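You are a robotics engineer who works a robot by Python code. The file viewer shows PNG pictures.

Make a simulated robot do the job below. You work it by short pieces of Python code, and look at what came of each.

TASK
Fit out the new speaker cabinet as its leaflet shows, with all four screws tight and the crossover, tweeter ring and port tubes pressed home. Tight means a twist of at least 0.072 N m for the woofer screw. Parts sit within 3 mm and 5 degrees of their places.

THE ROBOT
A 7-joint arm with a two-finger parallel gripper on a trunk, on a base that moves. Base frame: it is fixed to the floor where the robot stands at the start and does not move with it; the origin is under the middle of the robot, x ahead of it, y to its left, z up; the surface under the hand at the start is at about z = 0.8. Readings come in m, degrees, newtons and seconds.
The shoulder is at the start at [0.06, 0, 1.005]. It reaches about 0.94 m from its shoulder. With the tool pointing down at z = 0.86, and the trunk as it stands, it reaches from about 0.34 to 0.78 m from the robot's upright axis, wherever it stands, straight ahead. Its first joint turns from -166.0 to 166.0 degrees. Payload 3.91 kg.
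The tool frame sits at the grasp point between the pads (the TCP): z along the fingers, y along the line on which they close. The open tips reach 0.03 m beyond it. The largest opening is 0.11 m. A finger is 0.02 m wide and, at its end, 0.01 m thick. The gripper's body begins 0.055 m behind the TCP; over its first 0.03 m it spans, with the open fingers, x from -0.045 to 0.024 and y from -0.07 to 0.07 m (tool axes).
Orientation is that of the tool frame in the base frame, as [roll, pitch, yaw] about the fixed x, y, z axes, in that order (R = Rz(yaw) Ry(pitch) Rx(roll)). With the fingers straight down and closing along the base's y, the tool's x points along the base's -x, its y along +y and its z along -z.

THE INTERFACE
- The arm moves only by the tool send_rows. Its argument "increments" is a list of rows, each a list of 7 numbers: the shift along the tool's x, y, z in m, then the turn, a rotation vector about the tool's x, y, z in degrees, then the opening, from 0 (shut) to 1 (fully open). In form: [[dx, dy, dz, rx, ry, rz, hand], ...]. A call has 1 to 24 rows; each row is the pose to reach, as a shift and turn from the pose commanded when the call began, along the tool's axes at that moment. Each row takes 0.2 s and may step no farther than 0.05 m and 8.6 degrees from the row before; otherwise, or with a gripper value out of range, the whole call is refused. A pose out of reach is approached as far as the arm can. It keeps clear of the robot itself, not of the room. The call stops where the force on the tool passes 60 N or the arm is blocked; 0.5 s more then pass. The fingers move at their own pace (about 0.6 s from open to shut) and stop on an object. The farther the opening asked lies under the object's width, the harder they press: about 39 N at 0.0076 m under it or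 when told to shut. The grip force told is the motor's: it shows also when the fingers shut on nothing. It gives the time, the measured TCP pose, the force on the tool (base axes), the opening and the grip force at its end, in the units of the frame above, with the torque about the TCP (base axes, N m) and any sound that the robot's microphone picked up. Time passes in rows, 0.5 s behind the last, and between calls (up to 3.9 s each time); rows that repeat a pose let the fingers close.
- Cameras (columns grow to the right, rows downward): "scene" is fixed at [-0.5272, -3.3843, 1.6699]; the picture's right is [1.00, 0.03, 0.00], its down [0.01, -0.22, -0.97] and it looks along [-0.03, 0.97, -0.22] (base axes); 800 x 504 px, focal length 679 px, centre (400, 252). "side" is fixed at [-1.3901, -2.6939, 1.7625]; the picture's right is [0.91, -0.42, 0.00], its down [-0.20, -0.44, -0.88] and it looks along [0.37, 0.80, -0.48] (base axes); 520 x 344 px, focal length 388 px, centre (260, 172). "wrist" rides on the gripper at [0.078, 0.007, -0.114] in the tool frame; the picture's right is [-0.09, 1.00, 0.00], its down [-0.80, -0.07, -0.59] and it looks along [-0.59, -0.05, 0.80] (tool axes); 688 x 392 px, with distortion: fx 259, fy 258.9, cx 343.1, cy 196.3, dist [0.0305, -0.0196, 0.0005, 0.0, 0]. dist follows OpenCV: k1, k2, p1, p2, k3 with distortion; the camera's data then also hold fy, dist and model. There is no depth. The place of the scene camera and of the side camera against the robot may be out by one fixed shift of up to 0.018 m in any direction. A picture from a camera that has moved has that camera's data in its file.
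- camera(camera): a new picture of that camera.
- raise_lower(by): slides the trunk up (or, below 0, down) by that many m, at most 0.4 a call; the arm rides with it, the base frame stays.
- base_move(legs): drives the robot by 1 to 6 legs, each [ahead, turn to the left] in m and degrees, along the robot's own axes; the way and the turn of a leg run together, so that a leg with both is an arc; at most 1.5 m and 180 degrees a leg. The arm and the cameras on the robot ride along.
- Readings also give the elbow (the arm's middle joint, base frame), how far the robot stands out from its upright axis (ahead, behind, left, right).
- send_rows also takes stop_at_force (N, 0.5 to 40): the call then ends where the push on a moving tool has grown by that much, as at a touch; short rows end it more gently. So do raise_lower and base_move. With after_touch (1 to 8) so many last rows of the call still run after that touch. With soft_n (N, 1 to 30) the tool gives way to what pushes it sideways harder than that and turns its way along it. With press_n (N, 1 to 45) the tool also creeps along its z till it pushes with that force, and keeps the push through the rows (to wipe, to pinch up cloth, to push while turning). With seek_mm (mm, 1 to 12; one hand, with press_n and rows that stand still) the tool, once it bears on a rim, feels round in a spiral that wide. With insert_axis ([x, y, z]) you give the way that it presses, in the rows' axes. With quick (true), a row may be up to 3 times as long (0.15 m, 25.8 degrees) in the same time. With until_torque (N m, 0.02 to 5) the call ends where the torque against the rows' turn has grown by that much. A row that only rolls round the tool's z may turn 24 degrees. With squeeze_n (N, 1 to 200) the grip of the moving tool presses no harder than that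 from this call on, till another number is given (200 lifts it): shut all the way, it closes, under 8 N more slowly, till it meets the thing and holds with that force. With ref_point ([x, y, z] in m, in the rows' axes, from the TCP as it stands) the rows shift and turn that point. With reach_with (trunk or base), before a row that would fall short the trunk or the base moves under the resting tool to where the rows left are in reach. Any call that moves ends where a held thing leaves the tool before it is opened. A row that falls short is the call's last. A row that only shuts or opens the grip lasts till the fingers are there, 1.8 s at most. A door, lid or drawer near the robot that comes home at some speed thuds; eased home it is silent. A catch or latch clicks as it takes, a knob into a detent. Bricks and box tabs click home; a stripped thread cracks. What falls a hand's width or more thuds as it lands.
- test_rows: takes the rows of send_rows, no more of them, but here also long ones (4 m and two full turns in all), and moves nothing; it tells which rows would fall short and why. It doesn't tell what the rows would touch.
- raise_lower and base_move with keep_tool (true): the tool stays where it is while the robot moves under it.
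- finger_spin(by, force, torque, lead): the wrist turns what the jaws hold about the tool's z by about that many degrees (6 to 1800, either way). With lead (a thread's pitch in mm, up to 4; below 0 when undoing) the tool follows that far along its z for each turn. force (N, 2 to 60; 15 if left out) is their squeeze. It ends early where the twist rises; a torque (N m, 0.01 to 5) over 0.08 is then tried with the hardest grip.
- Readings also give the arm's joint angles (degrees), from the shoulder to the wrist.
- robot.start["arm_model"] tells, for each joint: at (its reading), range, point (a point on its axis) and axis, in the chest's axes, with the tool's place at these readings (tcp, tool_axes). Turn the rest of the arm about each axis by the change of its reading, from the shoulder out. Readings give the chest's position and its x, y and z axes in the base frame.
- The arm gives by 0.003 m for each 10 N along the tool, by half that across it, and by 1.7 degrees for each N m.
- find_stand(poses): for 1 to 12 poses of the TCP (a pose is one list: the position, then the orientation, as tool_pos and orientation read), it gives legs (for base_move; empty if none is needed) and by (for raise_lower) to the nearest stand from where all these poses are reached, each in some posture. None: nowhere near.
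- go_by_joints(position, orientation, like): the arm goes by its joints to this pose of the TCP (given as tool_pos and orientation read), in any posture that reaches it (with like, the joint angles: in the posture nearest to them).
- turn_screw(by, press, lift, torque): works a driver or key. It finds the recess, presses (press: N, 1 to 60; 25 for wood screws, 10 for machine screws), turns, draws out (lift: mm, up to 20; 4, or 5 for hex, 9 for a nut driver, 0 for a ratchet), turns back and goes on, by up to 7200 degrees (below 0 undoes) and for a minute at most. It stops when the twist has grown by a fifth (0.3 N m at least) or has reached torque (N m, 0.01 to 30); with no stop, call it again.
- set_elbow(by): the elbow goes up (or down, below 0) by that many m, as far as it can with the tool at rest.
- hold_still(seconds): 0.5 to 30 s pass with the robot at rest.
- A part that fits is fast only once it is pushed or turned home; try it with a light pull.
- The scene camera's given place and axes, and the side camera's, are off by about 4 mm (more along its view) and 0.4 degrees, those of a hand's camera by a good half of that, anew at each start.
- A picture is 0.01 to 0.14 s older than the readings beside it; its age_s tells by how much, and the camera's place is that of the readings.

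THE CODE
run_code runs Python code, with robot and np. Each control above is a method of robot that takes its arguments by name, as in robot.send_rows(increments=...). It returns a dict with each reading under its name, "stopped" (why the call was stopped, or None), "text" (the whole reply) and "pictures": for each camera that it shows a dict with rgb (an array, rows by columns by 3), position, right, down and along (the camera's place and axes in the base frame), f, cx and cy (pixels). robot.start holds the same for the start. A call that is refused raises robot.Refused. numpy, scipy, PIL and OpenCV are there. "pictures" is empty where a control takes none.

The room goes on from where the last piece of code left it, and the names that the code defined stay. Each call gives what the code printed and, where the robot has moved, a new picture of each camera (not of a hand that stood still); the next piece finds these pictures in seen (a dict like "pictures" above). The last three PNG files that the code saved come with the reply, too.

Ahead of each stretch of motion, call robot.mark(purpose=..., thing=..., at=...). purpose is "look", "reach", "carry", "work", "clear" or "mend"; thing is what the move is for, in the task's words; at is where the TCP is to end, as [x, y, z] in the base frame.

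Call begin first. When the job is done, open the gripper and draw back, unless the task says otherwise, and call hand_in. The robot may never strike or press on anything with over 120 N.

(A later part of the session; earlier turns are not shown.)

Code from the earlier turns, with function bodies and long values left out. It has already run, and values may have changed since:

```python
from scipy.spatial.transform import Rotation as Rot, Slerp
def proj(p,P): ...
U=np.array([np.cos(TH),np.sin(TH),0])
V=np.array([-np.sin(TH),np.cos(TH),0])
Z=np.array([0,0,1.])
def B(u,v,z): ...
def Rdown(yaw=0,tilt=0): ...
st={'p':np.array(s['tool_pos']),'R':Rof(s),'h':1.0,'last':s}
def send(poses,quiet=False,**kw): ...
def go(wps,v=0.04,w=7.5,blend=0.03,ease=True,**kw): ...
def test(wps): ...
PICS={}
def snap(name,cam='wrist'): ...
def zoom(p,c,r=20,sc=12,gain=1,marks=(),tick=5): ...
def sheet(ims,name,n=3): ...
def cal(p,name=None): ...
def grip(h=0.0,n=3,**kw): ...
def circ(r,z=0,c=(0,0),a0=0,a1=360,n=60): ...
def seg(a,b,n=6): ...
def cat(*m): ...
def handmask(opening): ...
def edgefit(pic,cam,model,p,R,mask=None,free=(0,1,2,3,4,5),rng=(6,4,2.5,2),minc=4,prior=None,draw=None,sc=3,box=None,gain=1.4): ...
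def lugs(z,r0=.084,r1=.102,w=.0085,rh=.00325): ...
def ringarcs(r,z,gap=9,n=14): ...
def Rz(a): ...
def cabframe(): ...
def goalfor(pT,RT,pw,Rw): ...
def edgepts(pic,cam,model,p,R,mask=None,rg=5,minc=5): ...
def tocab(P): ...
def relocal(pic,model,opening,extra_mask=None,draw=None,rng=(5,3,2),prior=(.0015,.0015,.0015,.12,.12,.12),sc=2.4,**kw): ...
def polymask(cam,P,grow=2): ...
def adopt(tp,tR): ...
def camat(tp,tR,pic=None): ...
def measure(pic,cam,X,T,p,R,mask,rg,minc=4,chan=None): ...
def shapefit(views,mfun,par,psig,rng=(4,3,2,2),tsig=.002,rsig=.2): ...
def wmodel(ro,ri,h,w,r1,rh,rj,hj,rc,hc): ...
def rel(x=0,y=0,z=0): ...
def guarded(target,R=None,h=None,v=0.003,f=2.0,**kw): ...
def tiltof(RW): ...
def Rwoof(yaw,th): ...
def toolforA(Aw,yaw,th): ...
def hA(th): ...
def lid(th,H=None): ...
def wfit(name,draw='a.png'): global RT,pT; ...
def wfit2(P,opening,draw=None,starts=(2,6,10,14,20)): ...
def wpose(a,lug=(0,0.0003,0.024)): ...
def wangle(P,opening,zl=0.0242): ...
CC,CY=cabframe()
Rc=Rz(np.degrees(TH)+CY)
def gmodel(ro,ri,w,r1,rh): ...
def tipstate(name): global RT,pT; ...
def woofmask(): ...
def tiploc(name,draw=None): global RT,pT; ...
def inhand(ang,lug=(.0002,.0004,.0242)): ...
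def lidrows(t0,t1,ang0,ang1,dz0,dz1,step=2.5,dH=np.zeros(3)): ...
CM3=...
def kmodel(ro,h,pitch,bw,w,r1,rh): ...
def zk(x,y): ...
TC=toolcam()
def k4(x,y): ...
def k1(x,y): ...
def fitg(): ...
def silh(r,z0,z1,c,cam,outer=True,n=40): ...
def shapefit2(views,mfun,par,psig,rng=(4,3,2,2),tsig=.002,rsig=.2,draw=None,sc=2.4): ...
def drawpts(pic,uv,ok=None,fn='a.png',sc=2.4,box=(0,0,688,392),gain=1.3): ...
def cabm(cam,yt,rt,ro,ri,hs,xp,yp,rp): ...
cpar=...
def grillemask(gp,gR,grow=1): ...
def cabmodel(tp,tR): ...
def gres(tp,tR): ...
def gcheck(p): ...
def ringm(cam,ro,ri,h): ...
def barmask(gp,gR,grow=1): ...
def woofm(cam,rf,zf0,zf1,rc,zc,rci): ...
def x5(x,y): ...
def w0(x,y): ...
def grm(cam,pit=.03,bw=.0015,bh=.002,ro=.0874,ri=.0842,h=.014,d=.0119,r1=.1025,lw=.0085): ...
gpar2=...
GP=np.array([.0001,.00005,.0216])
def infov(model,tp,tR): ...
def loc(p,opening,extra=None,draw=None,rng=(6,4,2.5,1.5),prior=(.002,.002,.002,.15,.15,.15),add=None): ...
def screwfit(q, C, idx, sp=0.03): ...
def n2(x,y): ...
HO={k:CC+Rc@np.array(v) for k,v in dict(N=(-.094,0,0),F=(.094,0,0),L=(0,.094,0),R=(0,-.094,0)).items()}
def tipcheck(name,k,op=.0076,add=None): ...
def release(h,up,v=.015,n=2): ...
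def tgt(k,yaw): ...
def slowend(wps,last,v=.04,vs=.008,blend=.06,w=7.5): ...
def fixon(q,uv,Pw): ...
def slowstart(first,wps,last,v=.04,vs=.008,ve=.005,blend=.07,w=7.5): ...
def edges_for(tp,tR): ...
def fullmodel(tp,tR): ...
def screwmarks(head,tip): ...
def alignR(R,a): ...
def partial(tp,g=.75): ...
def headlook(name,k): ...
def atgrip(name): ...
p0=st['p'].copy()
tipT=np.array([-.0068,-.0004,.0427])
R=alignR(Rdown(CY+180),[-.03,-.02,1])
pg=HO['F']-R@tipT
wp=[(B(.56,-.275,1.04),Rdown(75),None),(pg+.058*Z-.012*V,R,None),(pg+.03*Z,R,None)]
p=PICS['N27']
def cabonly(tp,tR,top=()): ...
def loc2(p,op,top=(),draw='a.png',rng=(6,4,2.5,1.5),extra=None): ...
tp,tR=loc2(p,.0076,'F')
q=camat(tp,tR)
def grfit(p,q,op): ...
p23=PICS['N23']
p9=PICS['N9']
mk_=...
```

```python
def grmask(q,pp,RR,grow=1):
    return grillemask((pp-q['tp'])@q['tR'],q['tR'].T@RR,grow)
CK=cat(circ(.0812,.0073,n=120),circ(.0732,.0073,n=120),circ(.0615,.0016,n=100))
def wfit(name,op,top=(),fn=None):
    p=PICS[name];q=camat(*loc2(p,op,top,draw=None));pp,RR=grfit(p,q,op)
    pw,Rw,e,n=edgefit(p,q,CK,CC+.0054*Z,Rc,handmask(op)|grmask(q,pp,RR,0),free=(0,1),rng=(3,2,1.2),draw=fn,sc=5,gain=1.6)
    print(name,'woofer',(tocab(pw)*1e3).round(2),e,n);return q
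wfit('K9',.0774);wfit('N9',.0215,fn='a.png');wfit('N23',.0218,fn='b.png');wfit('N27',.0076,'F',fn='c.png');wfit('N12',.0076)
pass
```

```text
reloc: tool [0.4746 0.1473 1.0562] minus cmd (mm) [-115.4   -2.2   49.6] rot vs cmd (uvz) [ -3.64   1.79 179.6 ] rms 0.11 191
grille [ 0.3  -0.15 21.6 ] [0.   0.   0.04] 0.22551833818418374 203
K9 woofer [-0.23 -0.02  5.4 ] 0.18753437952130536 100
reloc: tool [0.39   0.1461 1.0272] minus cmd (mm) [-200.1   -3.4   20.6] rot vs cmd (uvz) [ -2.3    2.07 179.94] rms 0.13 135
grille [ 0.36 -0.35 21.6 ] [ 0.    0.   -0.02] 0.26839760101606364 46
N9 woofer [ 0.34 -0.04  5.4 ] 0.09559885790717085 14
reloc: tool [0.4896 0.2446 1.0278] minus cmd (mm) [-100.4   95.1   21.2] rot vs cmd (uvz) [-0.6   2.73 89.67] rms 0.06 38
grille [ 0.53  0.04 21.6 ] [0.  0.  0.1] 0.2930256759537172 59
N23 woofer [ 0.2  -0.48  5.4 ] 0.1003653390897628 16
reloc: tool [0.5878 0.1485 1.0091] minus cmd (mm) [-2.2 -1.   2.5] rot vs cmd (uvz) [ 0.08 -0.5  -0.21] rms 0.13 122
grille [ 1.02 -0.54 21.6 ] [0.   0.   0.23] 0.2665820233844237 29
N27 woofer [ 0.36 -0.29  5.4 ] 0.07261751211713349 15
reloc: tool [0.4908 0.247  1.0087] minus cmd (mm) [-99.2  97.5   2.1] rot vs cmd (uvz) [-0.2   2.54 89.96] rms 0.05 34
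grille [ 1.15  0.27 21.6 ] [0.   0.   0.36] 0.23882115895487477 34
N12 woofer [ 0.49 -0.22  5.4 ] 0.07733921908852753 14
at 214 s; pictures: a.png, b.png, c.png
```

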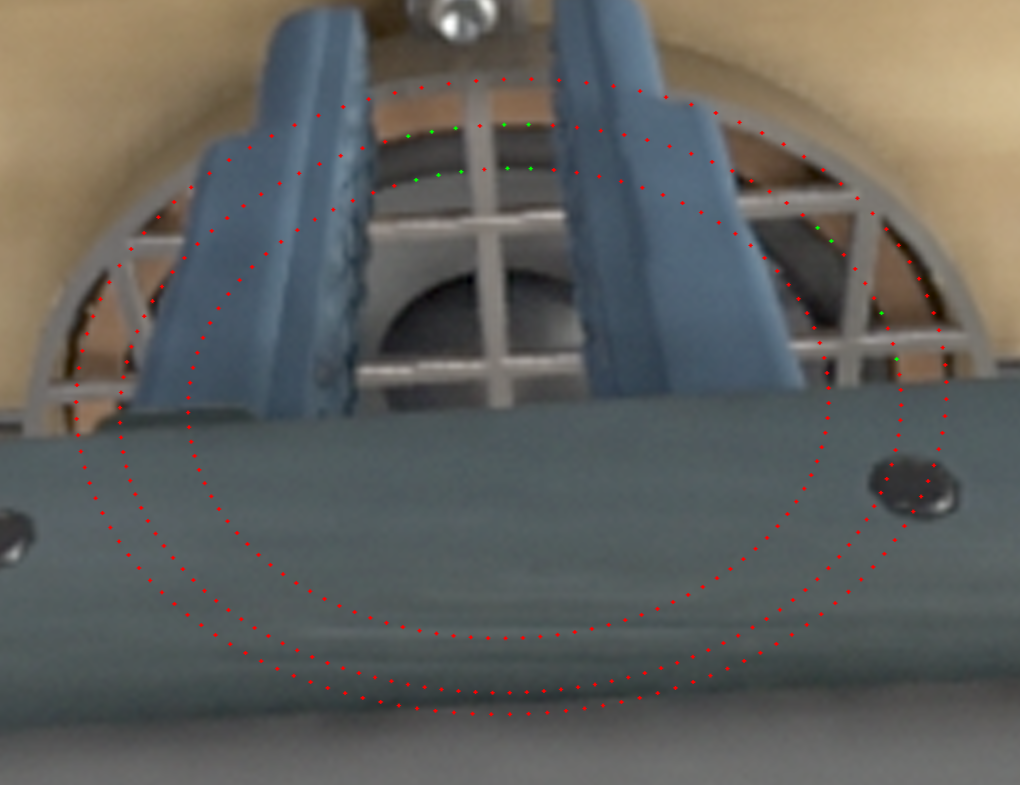

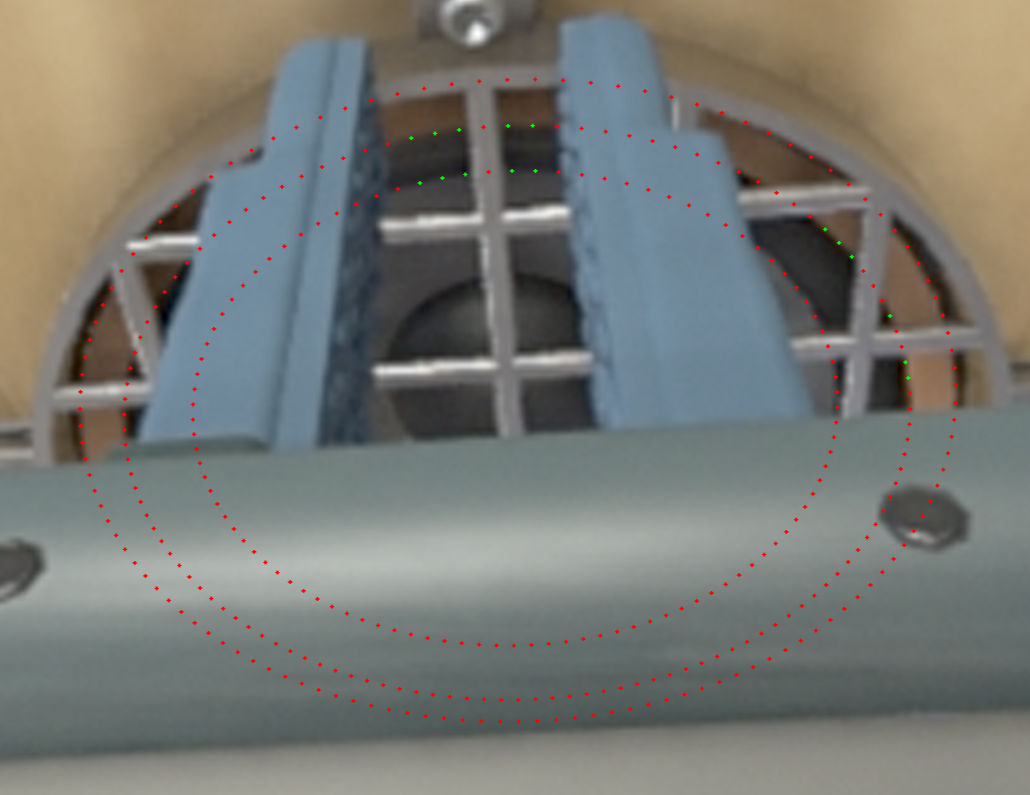

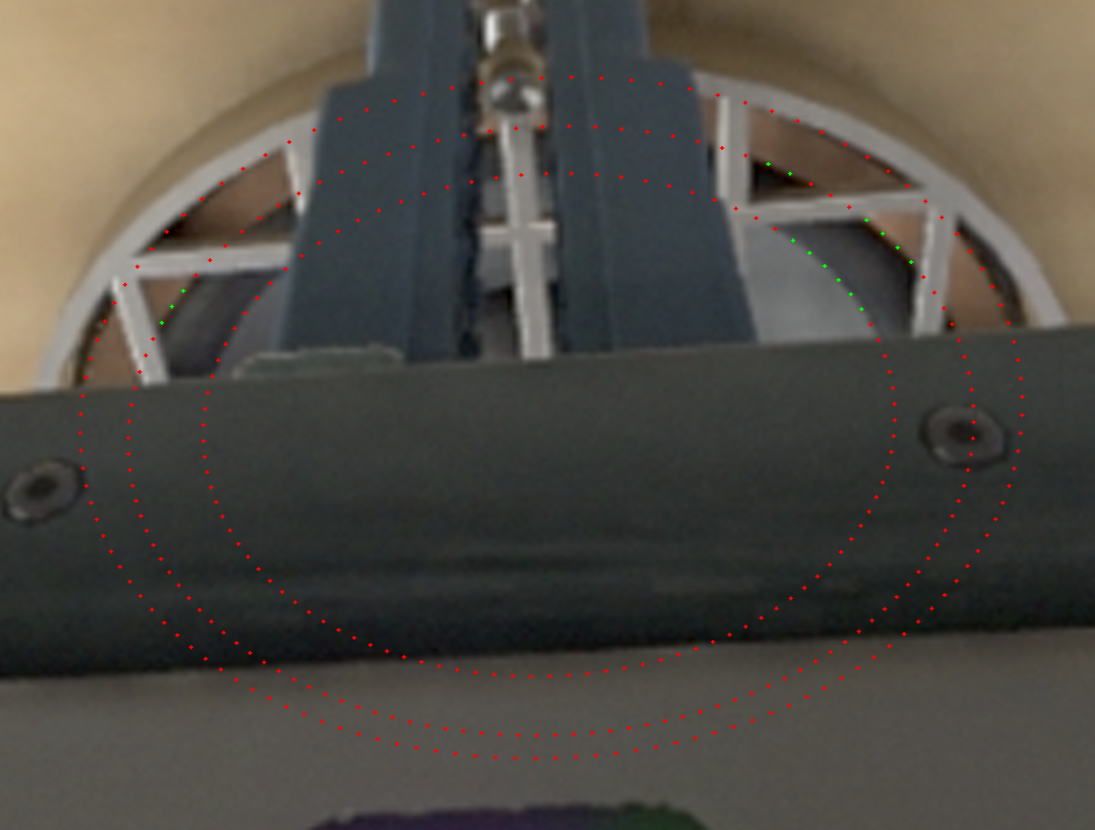

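```python
p=PICS['N27'];tp,tR=loc2(p,.0076,'F',draw=None)
def tipcheck2(name,k,top=(),op=.0076,gain=1.5):
    p=snap(name);tp,tR=loc2(p,op,top);q=camat(tp,tR)
    print('tip vs hole',(tocab(tp+tR@tipT)-tocab(HO[k]))*1e3)
    d=tocab(HO[k])/.094;n_=np.array([-d[1],d[0],0])
    mk_=[proj(q,CC+Rc@(.1025*d+yy*n_)+z*Z) for z in(0,.0035,.0065,.01) for yy in(-.0085,.0085)]+[proj(q,HO[k]+.01*Z+circ(.0035,n=8)[0][j]) for j in range(8)]
    sheet([zoom(p,(346,154),26,18,gain,marks=mk_+[proj(TC,tipT)],tick=5)],'b.png',1);return tp,tR
pg=HO['F']+Rc@np.array([.0004,-.0005,0])-R@tipT
e=tp-st['p'];adopt(st['p']+.8*e,st['R'])
r=go([(pg+.0115*Z,R,None)],v=.0015)
tp,tR=tipcheck2('N28','F','F')
```

```text
reloc: tool [0.5878 0.1485 1.0091] minus cmd (mm) [-2.2 -1.   2.5] rot vs cmd (uvz) [ 0.08 -0.5  -0.21] rms 0.13 122
t 214.8 uvz [0.5908 0.152  1.0029] ori [178.9, -2.0, 17.5] F(uvz) [0.1 0.6 0.1] T(uvz) [-0.01 -0.02  0.03] open 0.0076 ff 39.0 q [-58.3, 35.5, 62.7, 96.4, -35.7, 68.2, -139.6] | stop: None
   > joints allow a turn about the tool's z of: [340.0, -50.0]
   > stops so far: 1
reloc: tool [0.5904 0.1495 1.0045] minus cmd (mm) [-0.1  0.5 -0.1] rot vs cmd (uvz) [ 0.15 -0.44 -0.23] rms 0.15 117
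tip vs hole [ 0.631   0.1795 11.3547]
at 215 s; pictures: scene, wrist, side, a.png, b.png
```

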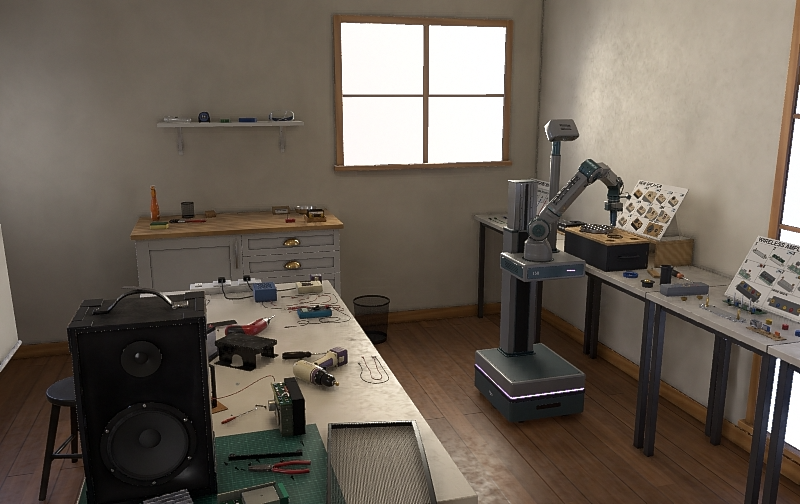

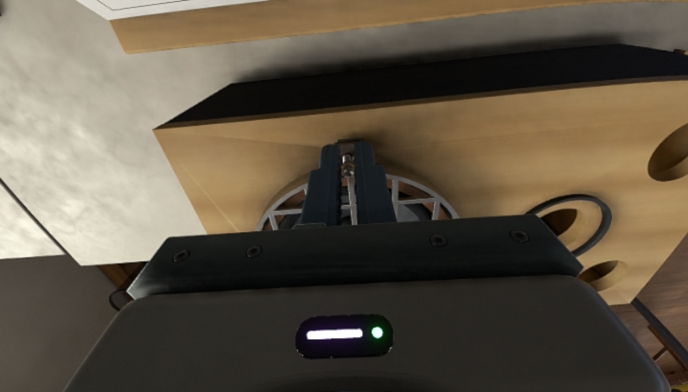

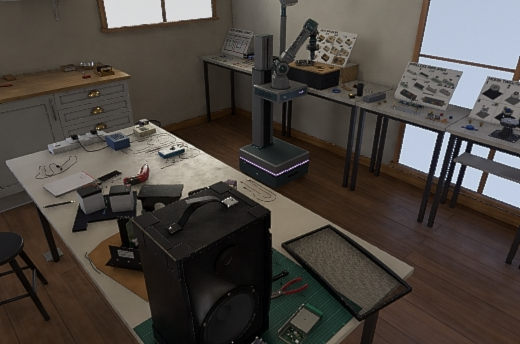

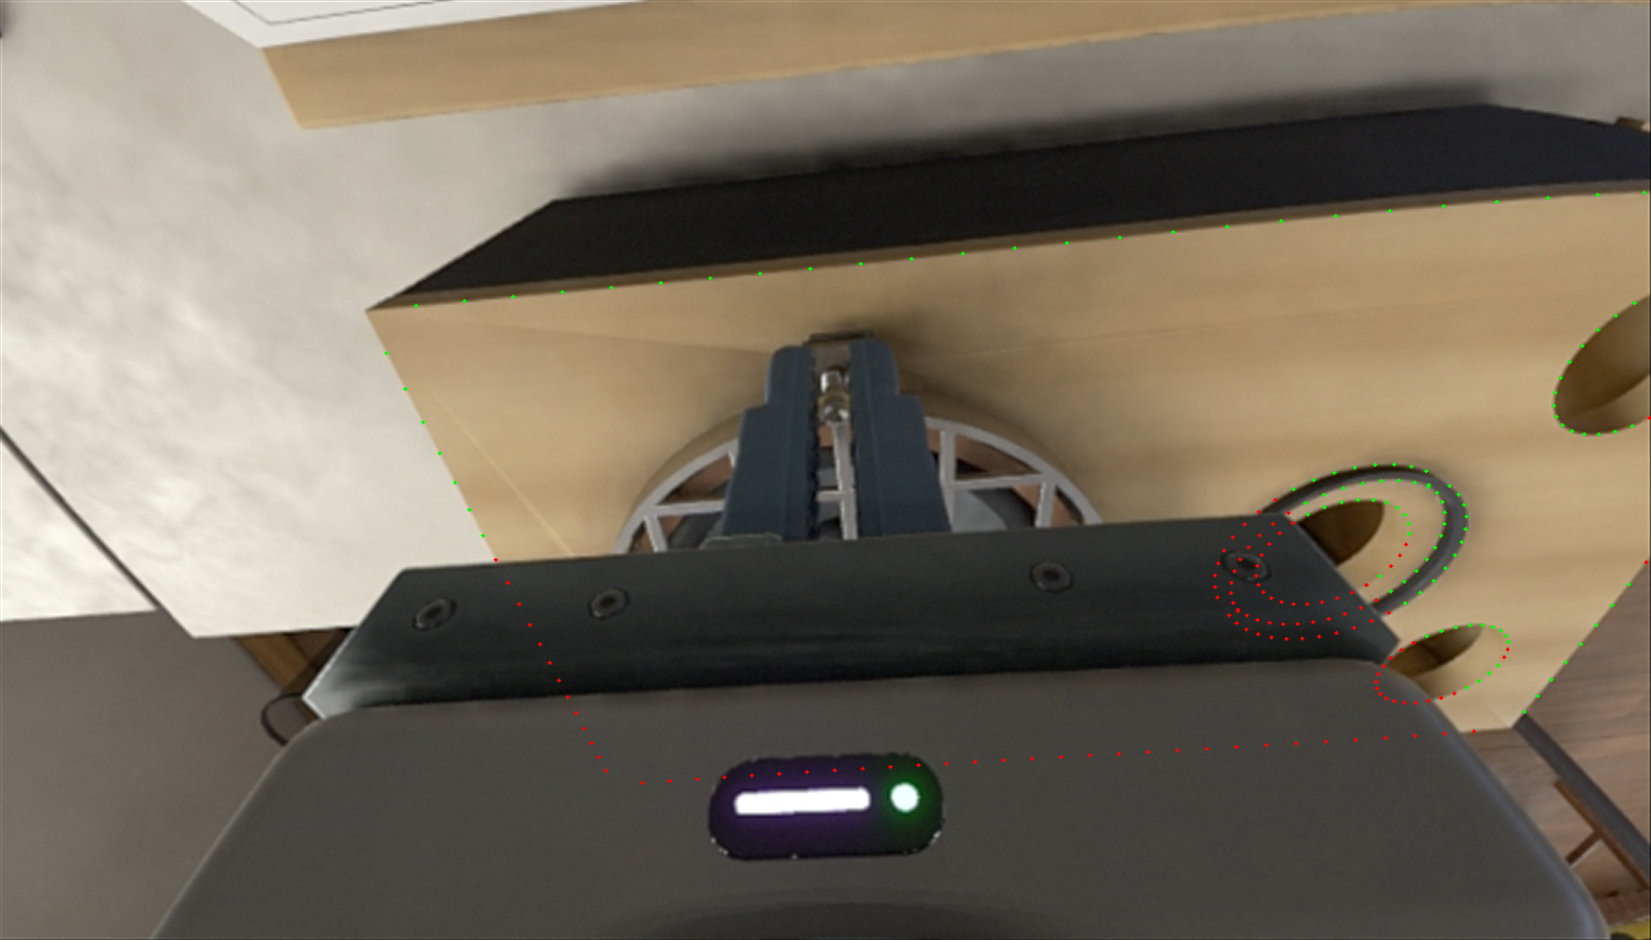

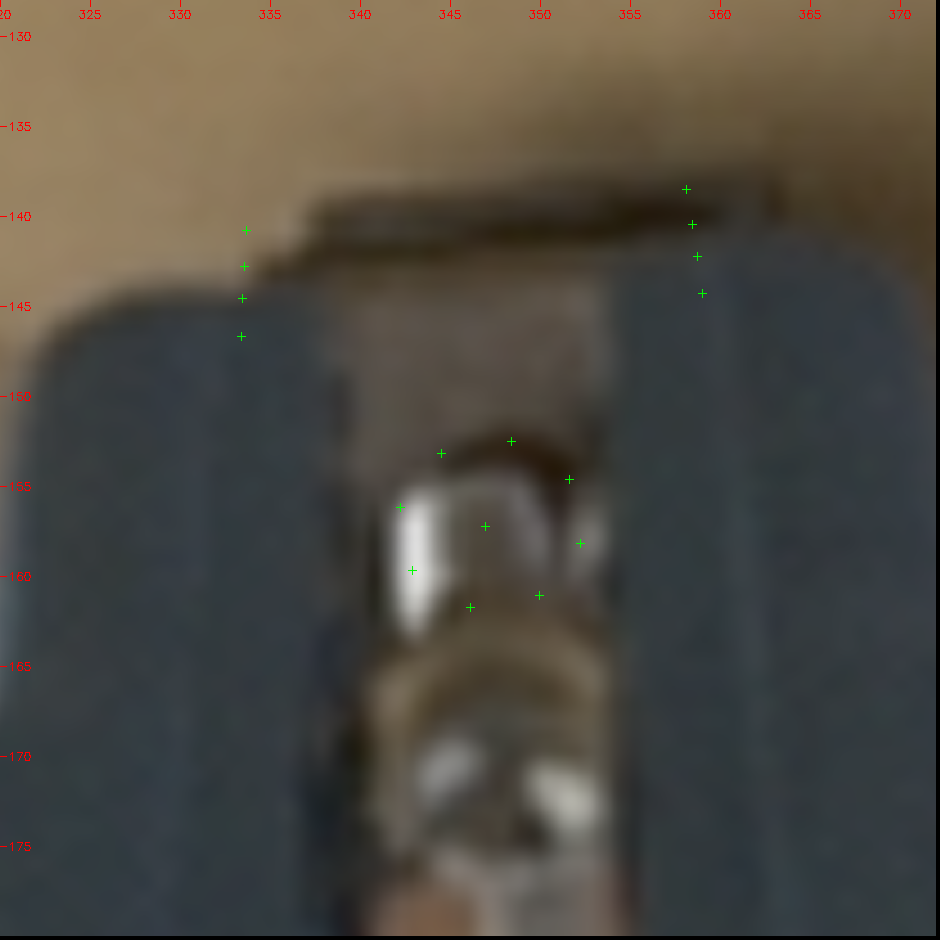

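```python
adopt(tp,st['R']);p0=st['p'].copy();d=-.001*V
robot.mark(purpose='work',thing='woofer screw',at=pg.tolist())
r=send([(p0+.7*d,R,0),(p0+d-.0005*Z,R,0)]+[(p0+d-k*.0015*Z,R,0) for k in range(1,10)],stop_at_force=2.5)
tp,tR=tipcheck2('N29','F','F')
```

```text
t 217.4 uvz [0.5902 0.1508 0.9898] ori [179.0, -2.0, 17.5] F(uvz) [0.7 0.2 0. ] T(uvz) [ 0.1  -0.    0.04] open 0.0076 ff 38.7 q [-58.3, 36.2, 62.0, 97.6, -36.5, 66.6, -139.0] | stop: None
   > joints allow a turn about the tool's z of: [340.0, -50.0]
   > stops so far: 1
reloc: tool [0.5901 0.1483 0.9914] minus cmd (mm) [-0.2 -0.2  0.4] rot vs cmd (uvz) [ 0.21 -0.47 -0.25] rms 0.15 109
tip vs hole [ 0.4216 -0.9854 -1.7445]
at 217 s; pictures: scene, wrist, side, a.png, b.png
```

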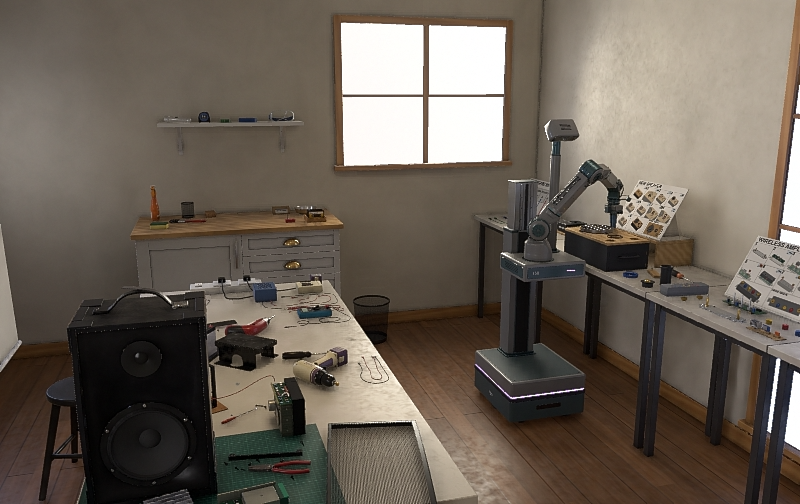

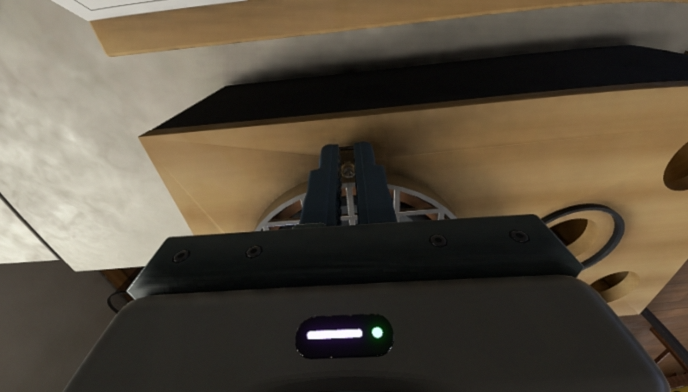

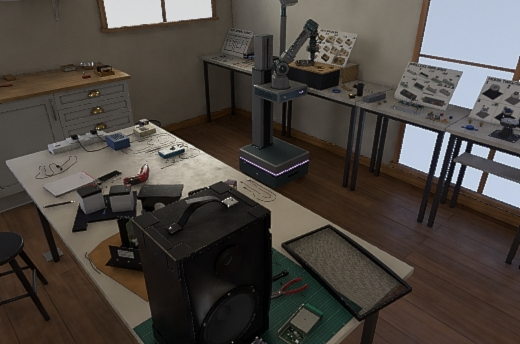

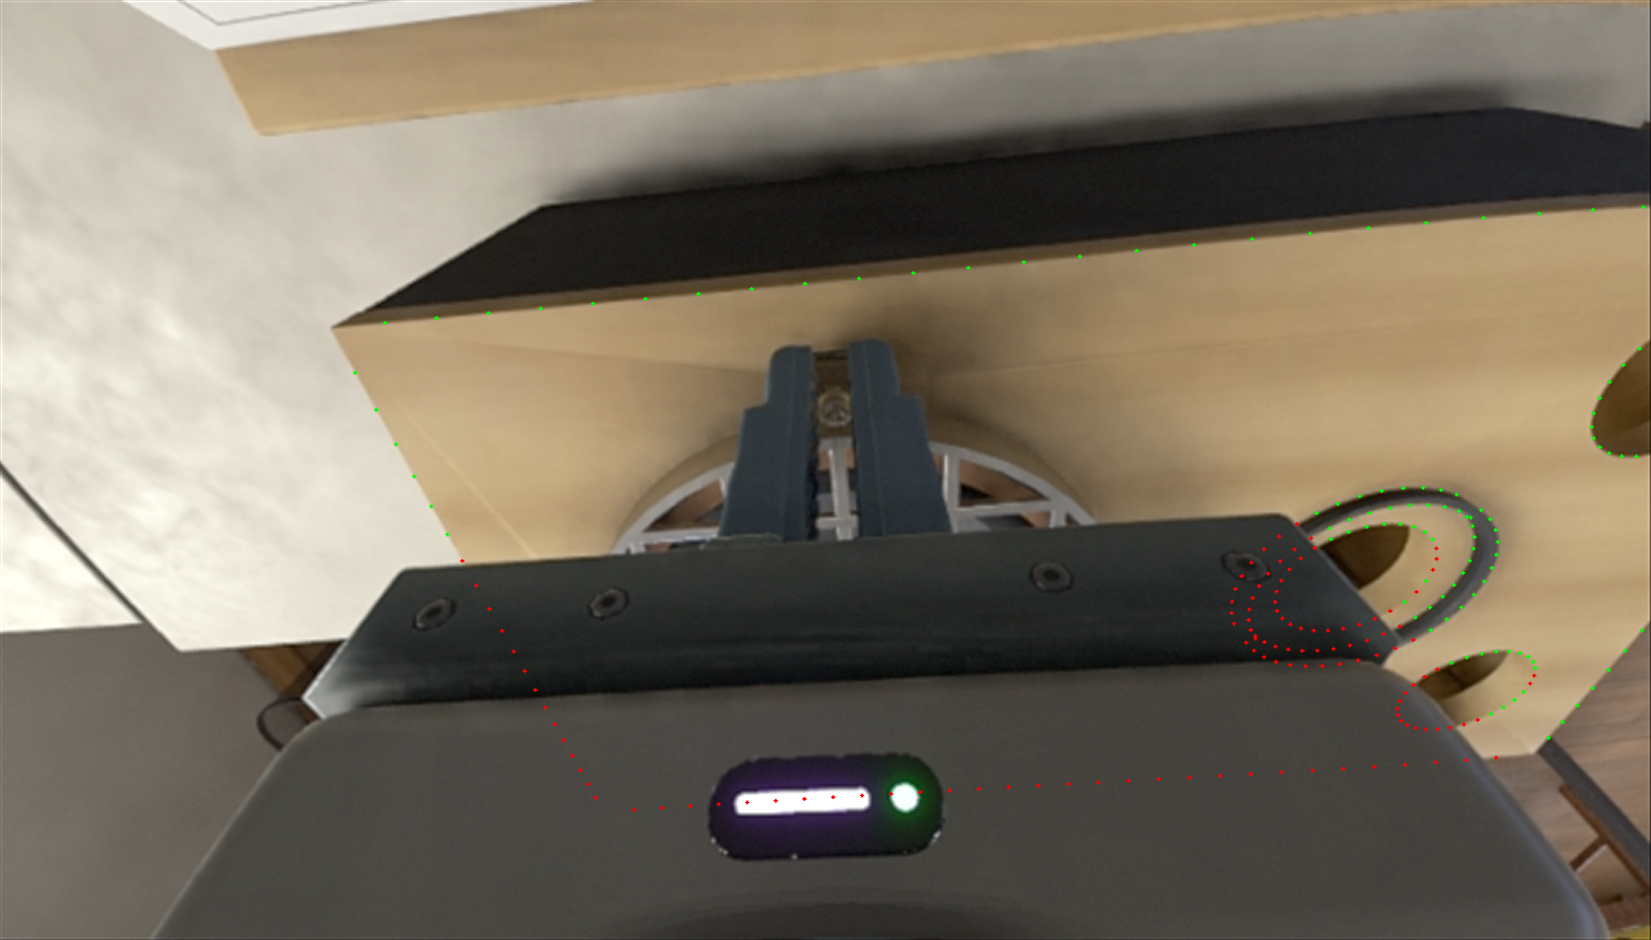

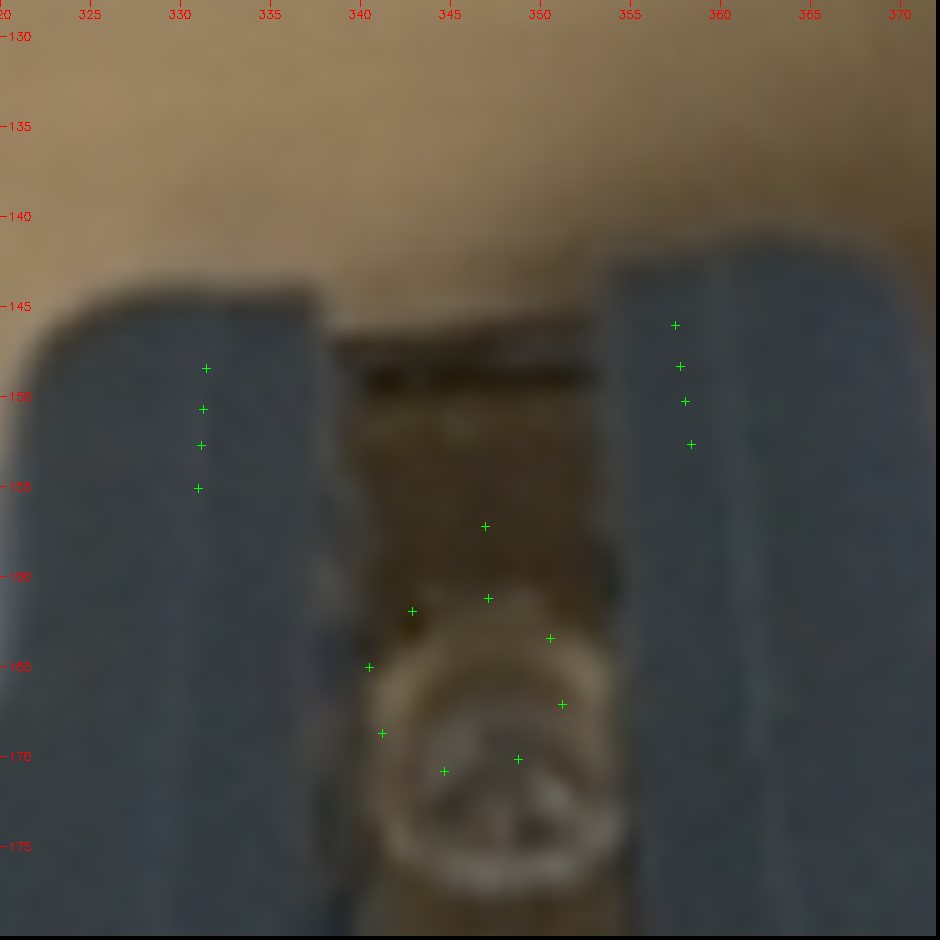

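```python
adopt(tp,tR);p0=st['p'].copy();R1=Rdown(CY+180)
pp=CC+Rc@np.array([.1003,-.001,.03])
robot.mark(purpose='mend',thing='gasket',at=pp.tolist())
r=send([(p0,st['R'],.25),(p0,st['R'],.25),(pp+.011*Z,R1,.25)],quiet=True)
p=snap('N30');tp,tR=loc2(p,r['opening'],'F');q=camat(tp,tR)
def stackview(p,q,k,fn='b.png',gain=1.6):
    d=tocab(HO[k])/.094;n_=np.array([-d[1],d[0],0])
    mk_=[proj(q,CC+Rc@(.1025*d+yy*n_)+z*Z) for z in(0,.0035,.0065,.01) for yy in(-.0085,.0085)]+[proj(q,HO[k]+z*Z) for z in(.01,.015,.02)]
    sheet([zoom(p,proj(q,HO[k]+.008*Z),28,16,gain,marks=mk_,tick=5)],fn,1)
stackview(p,q,'F');print(tocab(tp)*1e3)
```

```text
reloc: tool [0.5909 0.1477 0.9914] minus cmd (mm) [ 0.1 -0.4  0.2] rot vs cmd (uvz) [0.1  0.1  0.05] rms 0.14 105
[100.3751  -1.352   41.1658]
at 219 s; pictures: scene, wrist, side, a.png, b.png
```

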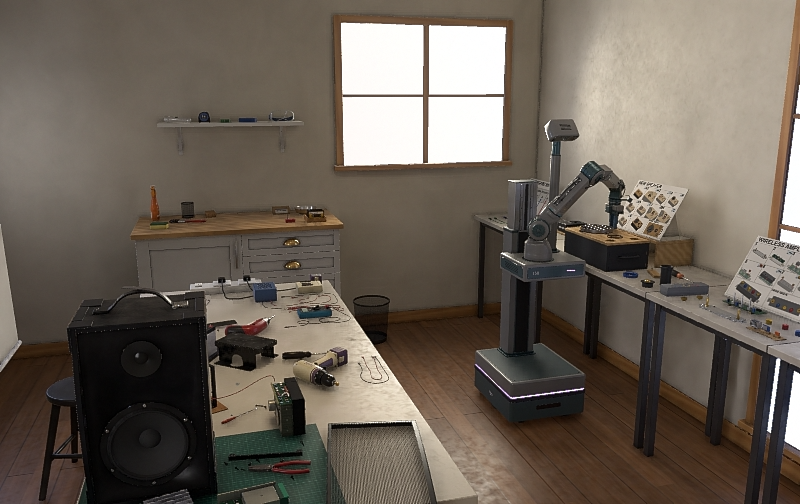

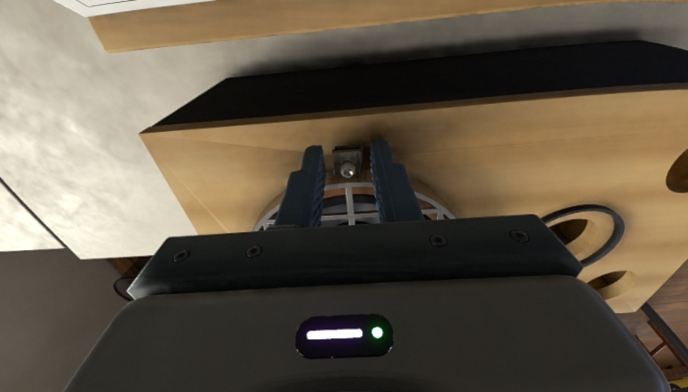

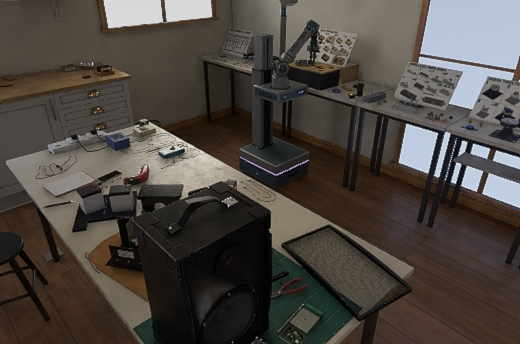

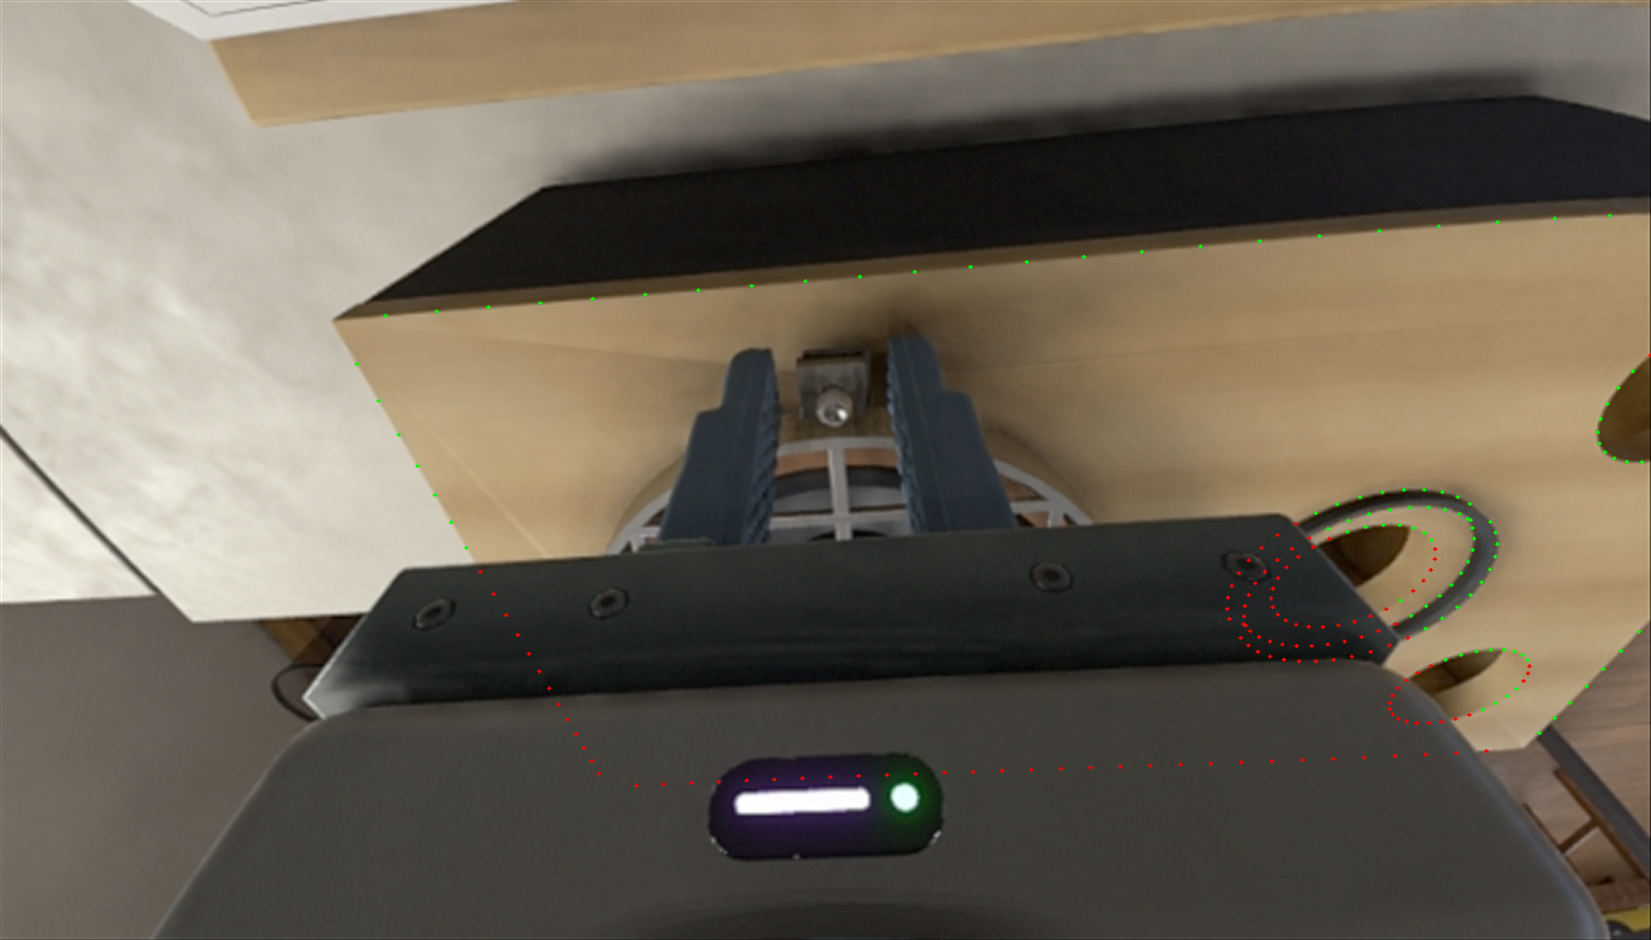

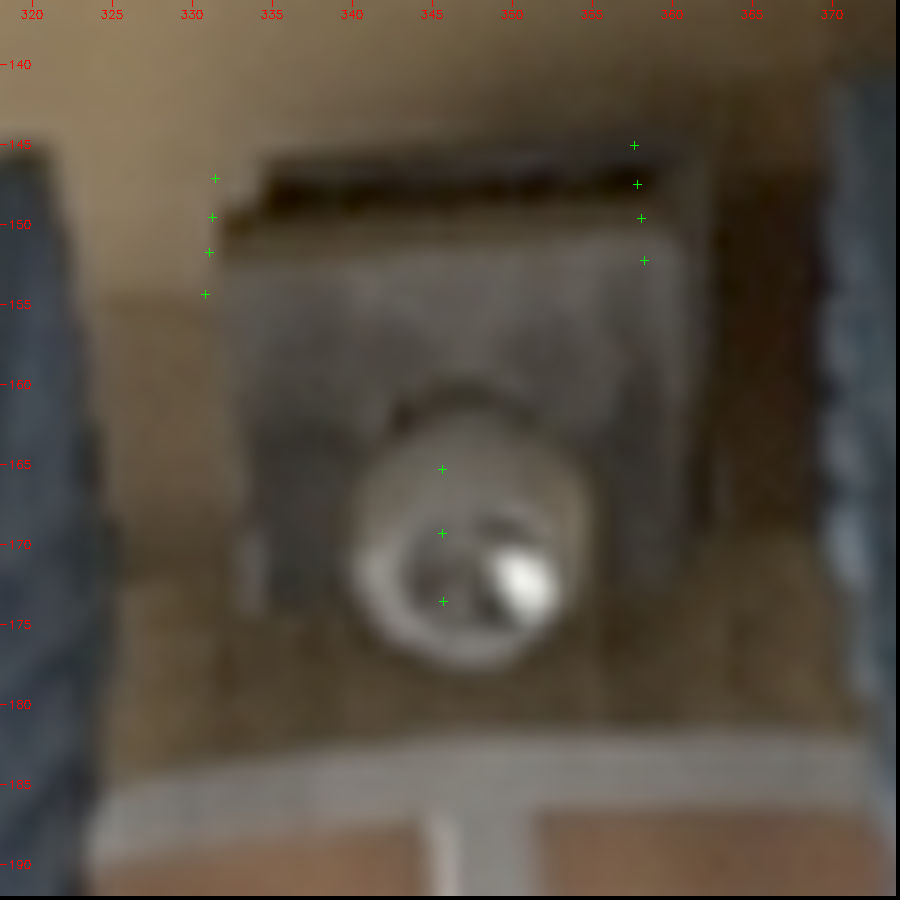

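```python
adopt(tp,tR)
r=guarded(pp-.0015*Z,R1,v=.002,f=2.5)
p=snap('N31');tp,tR=loc2(p,r['opening'],'F',draw=None);q=camat(tp,tR);stackview(p,q,'F');print(tocab(tp)*1e3)
```

```text
t 220.6 uvz [0.5923 0.1494 0.9796] ori [-179.9, 0.2, 17.7] F(uvz) [0.2 0.  0.2] T(uvz) [-0.07  0.01  0.  ] open 0.0276 ff 0.0 q [-59.0, 38.4, 61.5, 96.4, -36.1, 67.7, -139.9] | stop: stopped in row 7: the force on the tool changed by as much as was asked; the commanded pose now lies on the row's line, as far along as the tool got
   > joints allow a turn about the tool's z of: [340.0, -50.0]
   > stops so far: 1
   > stopped in row 7: the force on the tool changed by as much as was asked; the commanded pose now lies on the row's line, as far along as the tool got
reloc: tool [0.5926 0.1487 0.9812] minus cmd (mm) [1.7 0.7 1.6] rot vs cmd (uvz) [0.01 0.01 0.07] rms 0.19 98
[102.0603  -0.3854  30.9767]
at 221 s; pictures: scene, wrist, side, b.png
```

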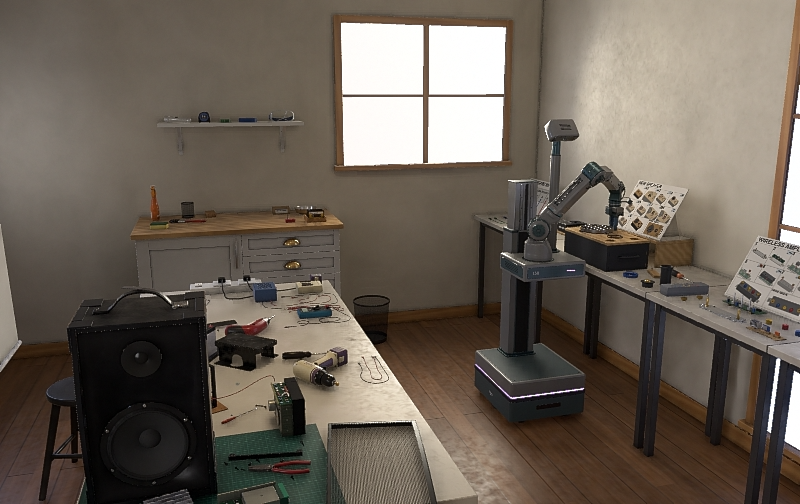

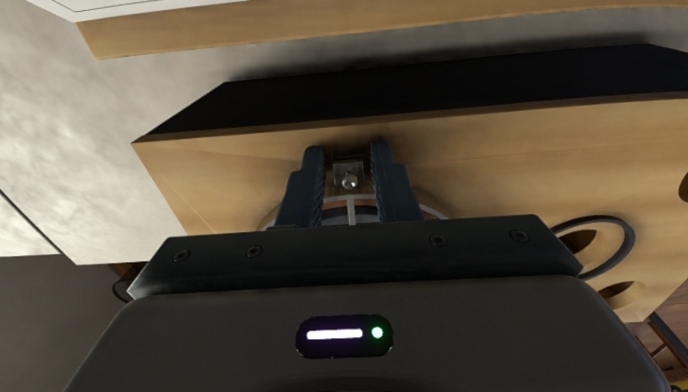

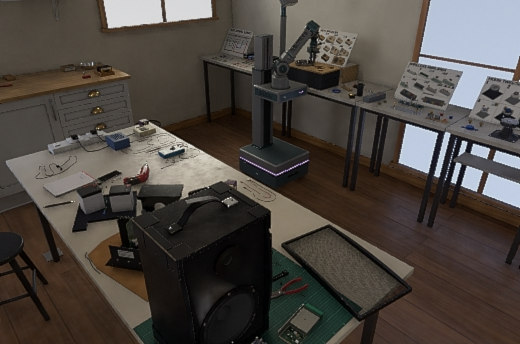

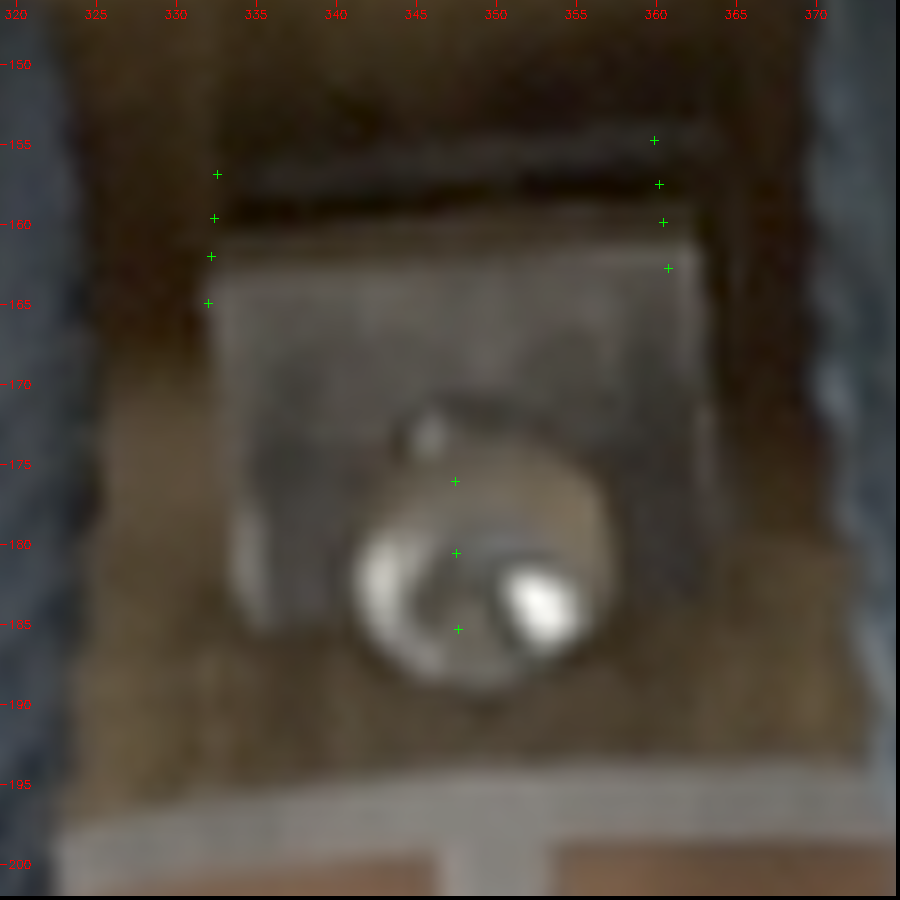

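```python
adopt(tp,tR);p0=st['p'].copy()
r=send([(p0+.0003*V,st['R'],0)]*3,squeeze_n=25)
p=snap('N32');tp,tR=loc2(p,r['opening'],'F',draw=None);q=camat(tp,tR);stackview(p,q,'F');print(tocab(tp)*1e3)
```

```text
t 222.2 uvz [0.5918 0.1491 0.9799] ori [179.7, 0.4, 17.6] F(uvz) [ 2.8 -0.5  1.3] T(uvz) [-0.04 -0.02  0.02] open 0.018 ff 23.8 q [-59.2, 38.3, 61.4, 96.4, -36.2, 68.0, -139.7] | stop: None
   > mean force: [2.48, 0.16, 0.33]
   > joints allow a turn about the tool's z of: [340.0, -50.0]
   > stops so far: 1
reloc: tool [0.5922 0.1484 0.9815] minus cmd (mm) [-0.4 -0.6  0.3] rot vs cmd (uvz) [-0.45  0.08 -0.04] rms 0.16 103
[101.6106  -0.6894  31.2382]
at 222 s; pictures: scene, wrist, side, b.png
```

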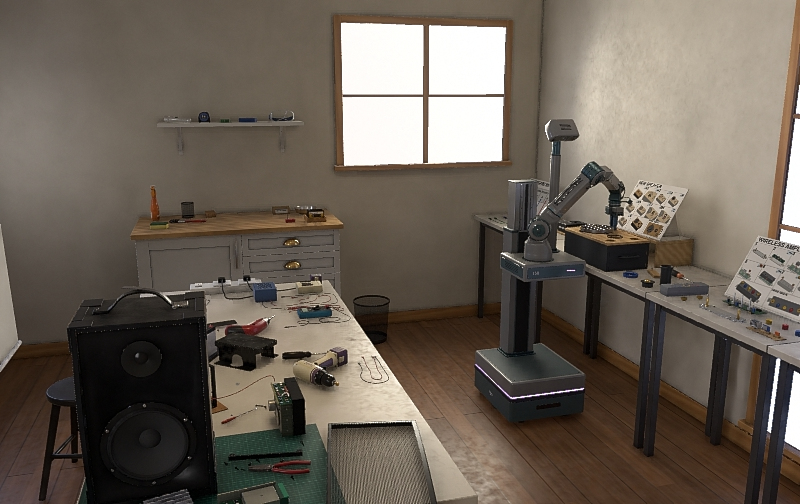

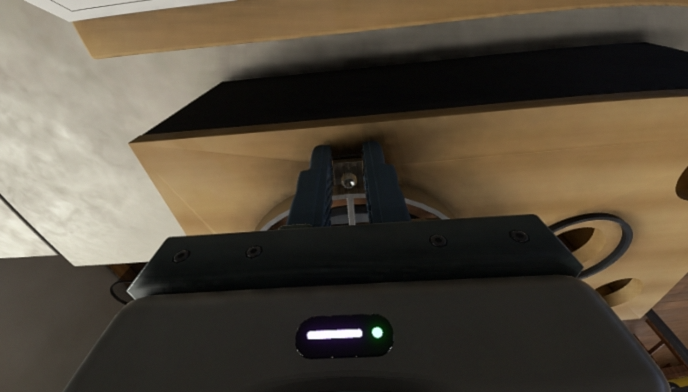

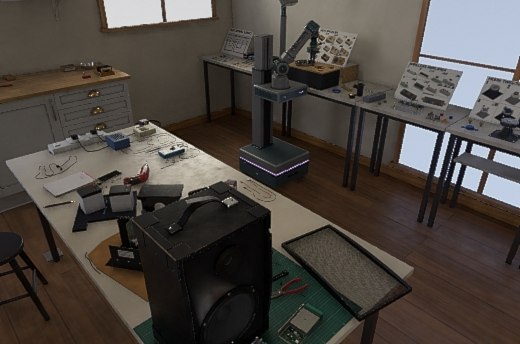

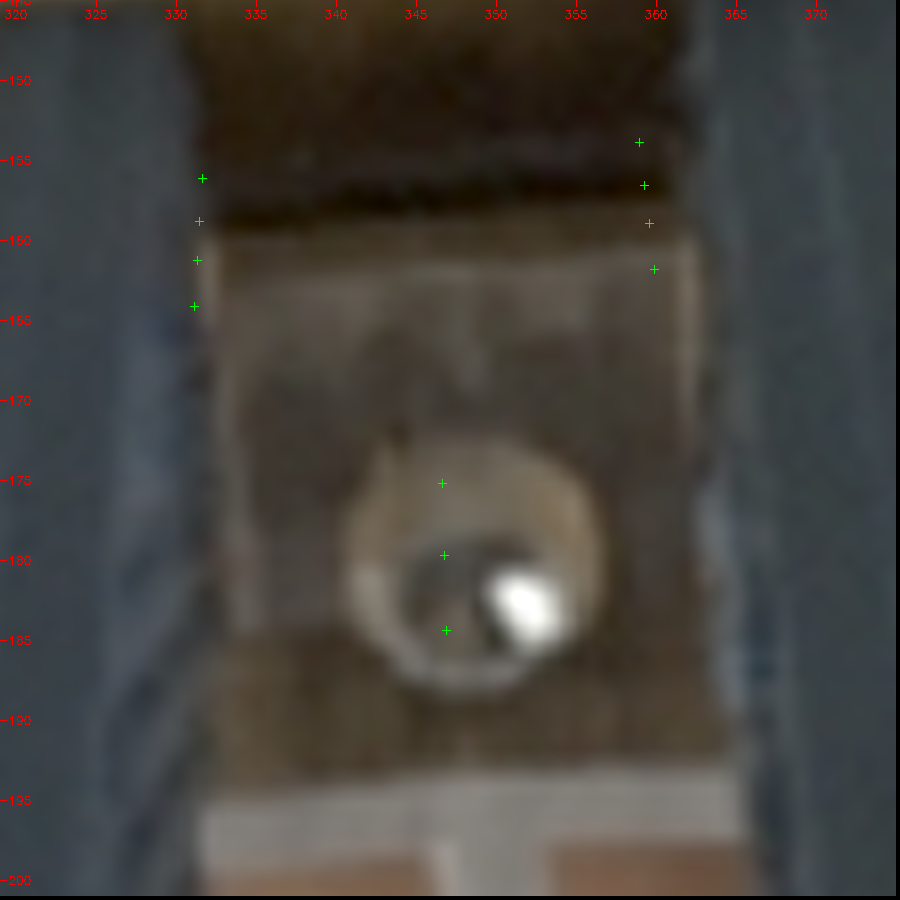

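```python
adopt(tp,tR);p0=st['p'].copy()
r=send([(p0+k*.0006*V-.0001*k*U,st['R'],0) for k in(1,2,3)])
p=snap('N33');tp,tR=loc2(p,r['opening'],'F',draw=None);q=camat(tp,tR);stackview(p,q,'F');print(tocab(tp+.027*tR[:,2])*1e3)
```

```text
t 222.8 uvz [0.5918 0.1491 0.9799] ori [179.7, 0.4, 17.6] F(uvz) [ 3.9 -3.1  1.2] T(uvz) [-0.03 -0.01  0.  ] open 0.0179 ff 24.0 q [-59.2, 38.3, 61.4, 96.4, -36.2, 68.0, -139.7] | stop: None
   > joints allow a turn about the tool's z of: [340.0, -50.0]
   > stops so far: 1
reloc: tool [0.5921 0.1484 0.9815] minus cmd (mm) [ 0.3 -1.8 -0. ] rot vs cmd (uvz) [-0.   -0.01  0.01] rms 0.18 104
[101.5427  -0.8637   4.2384]
at 223 s; pictures: scene, wrist, side, b.png
```

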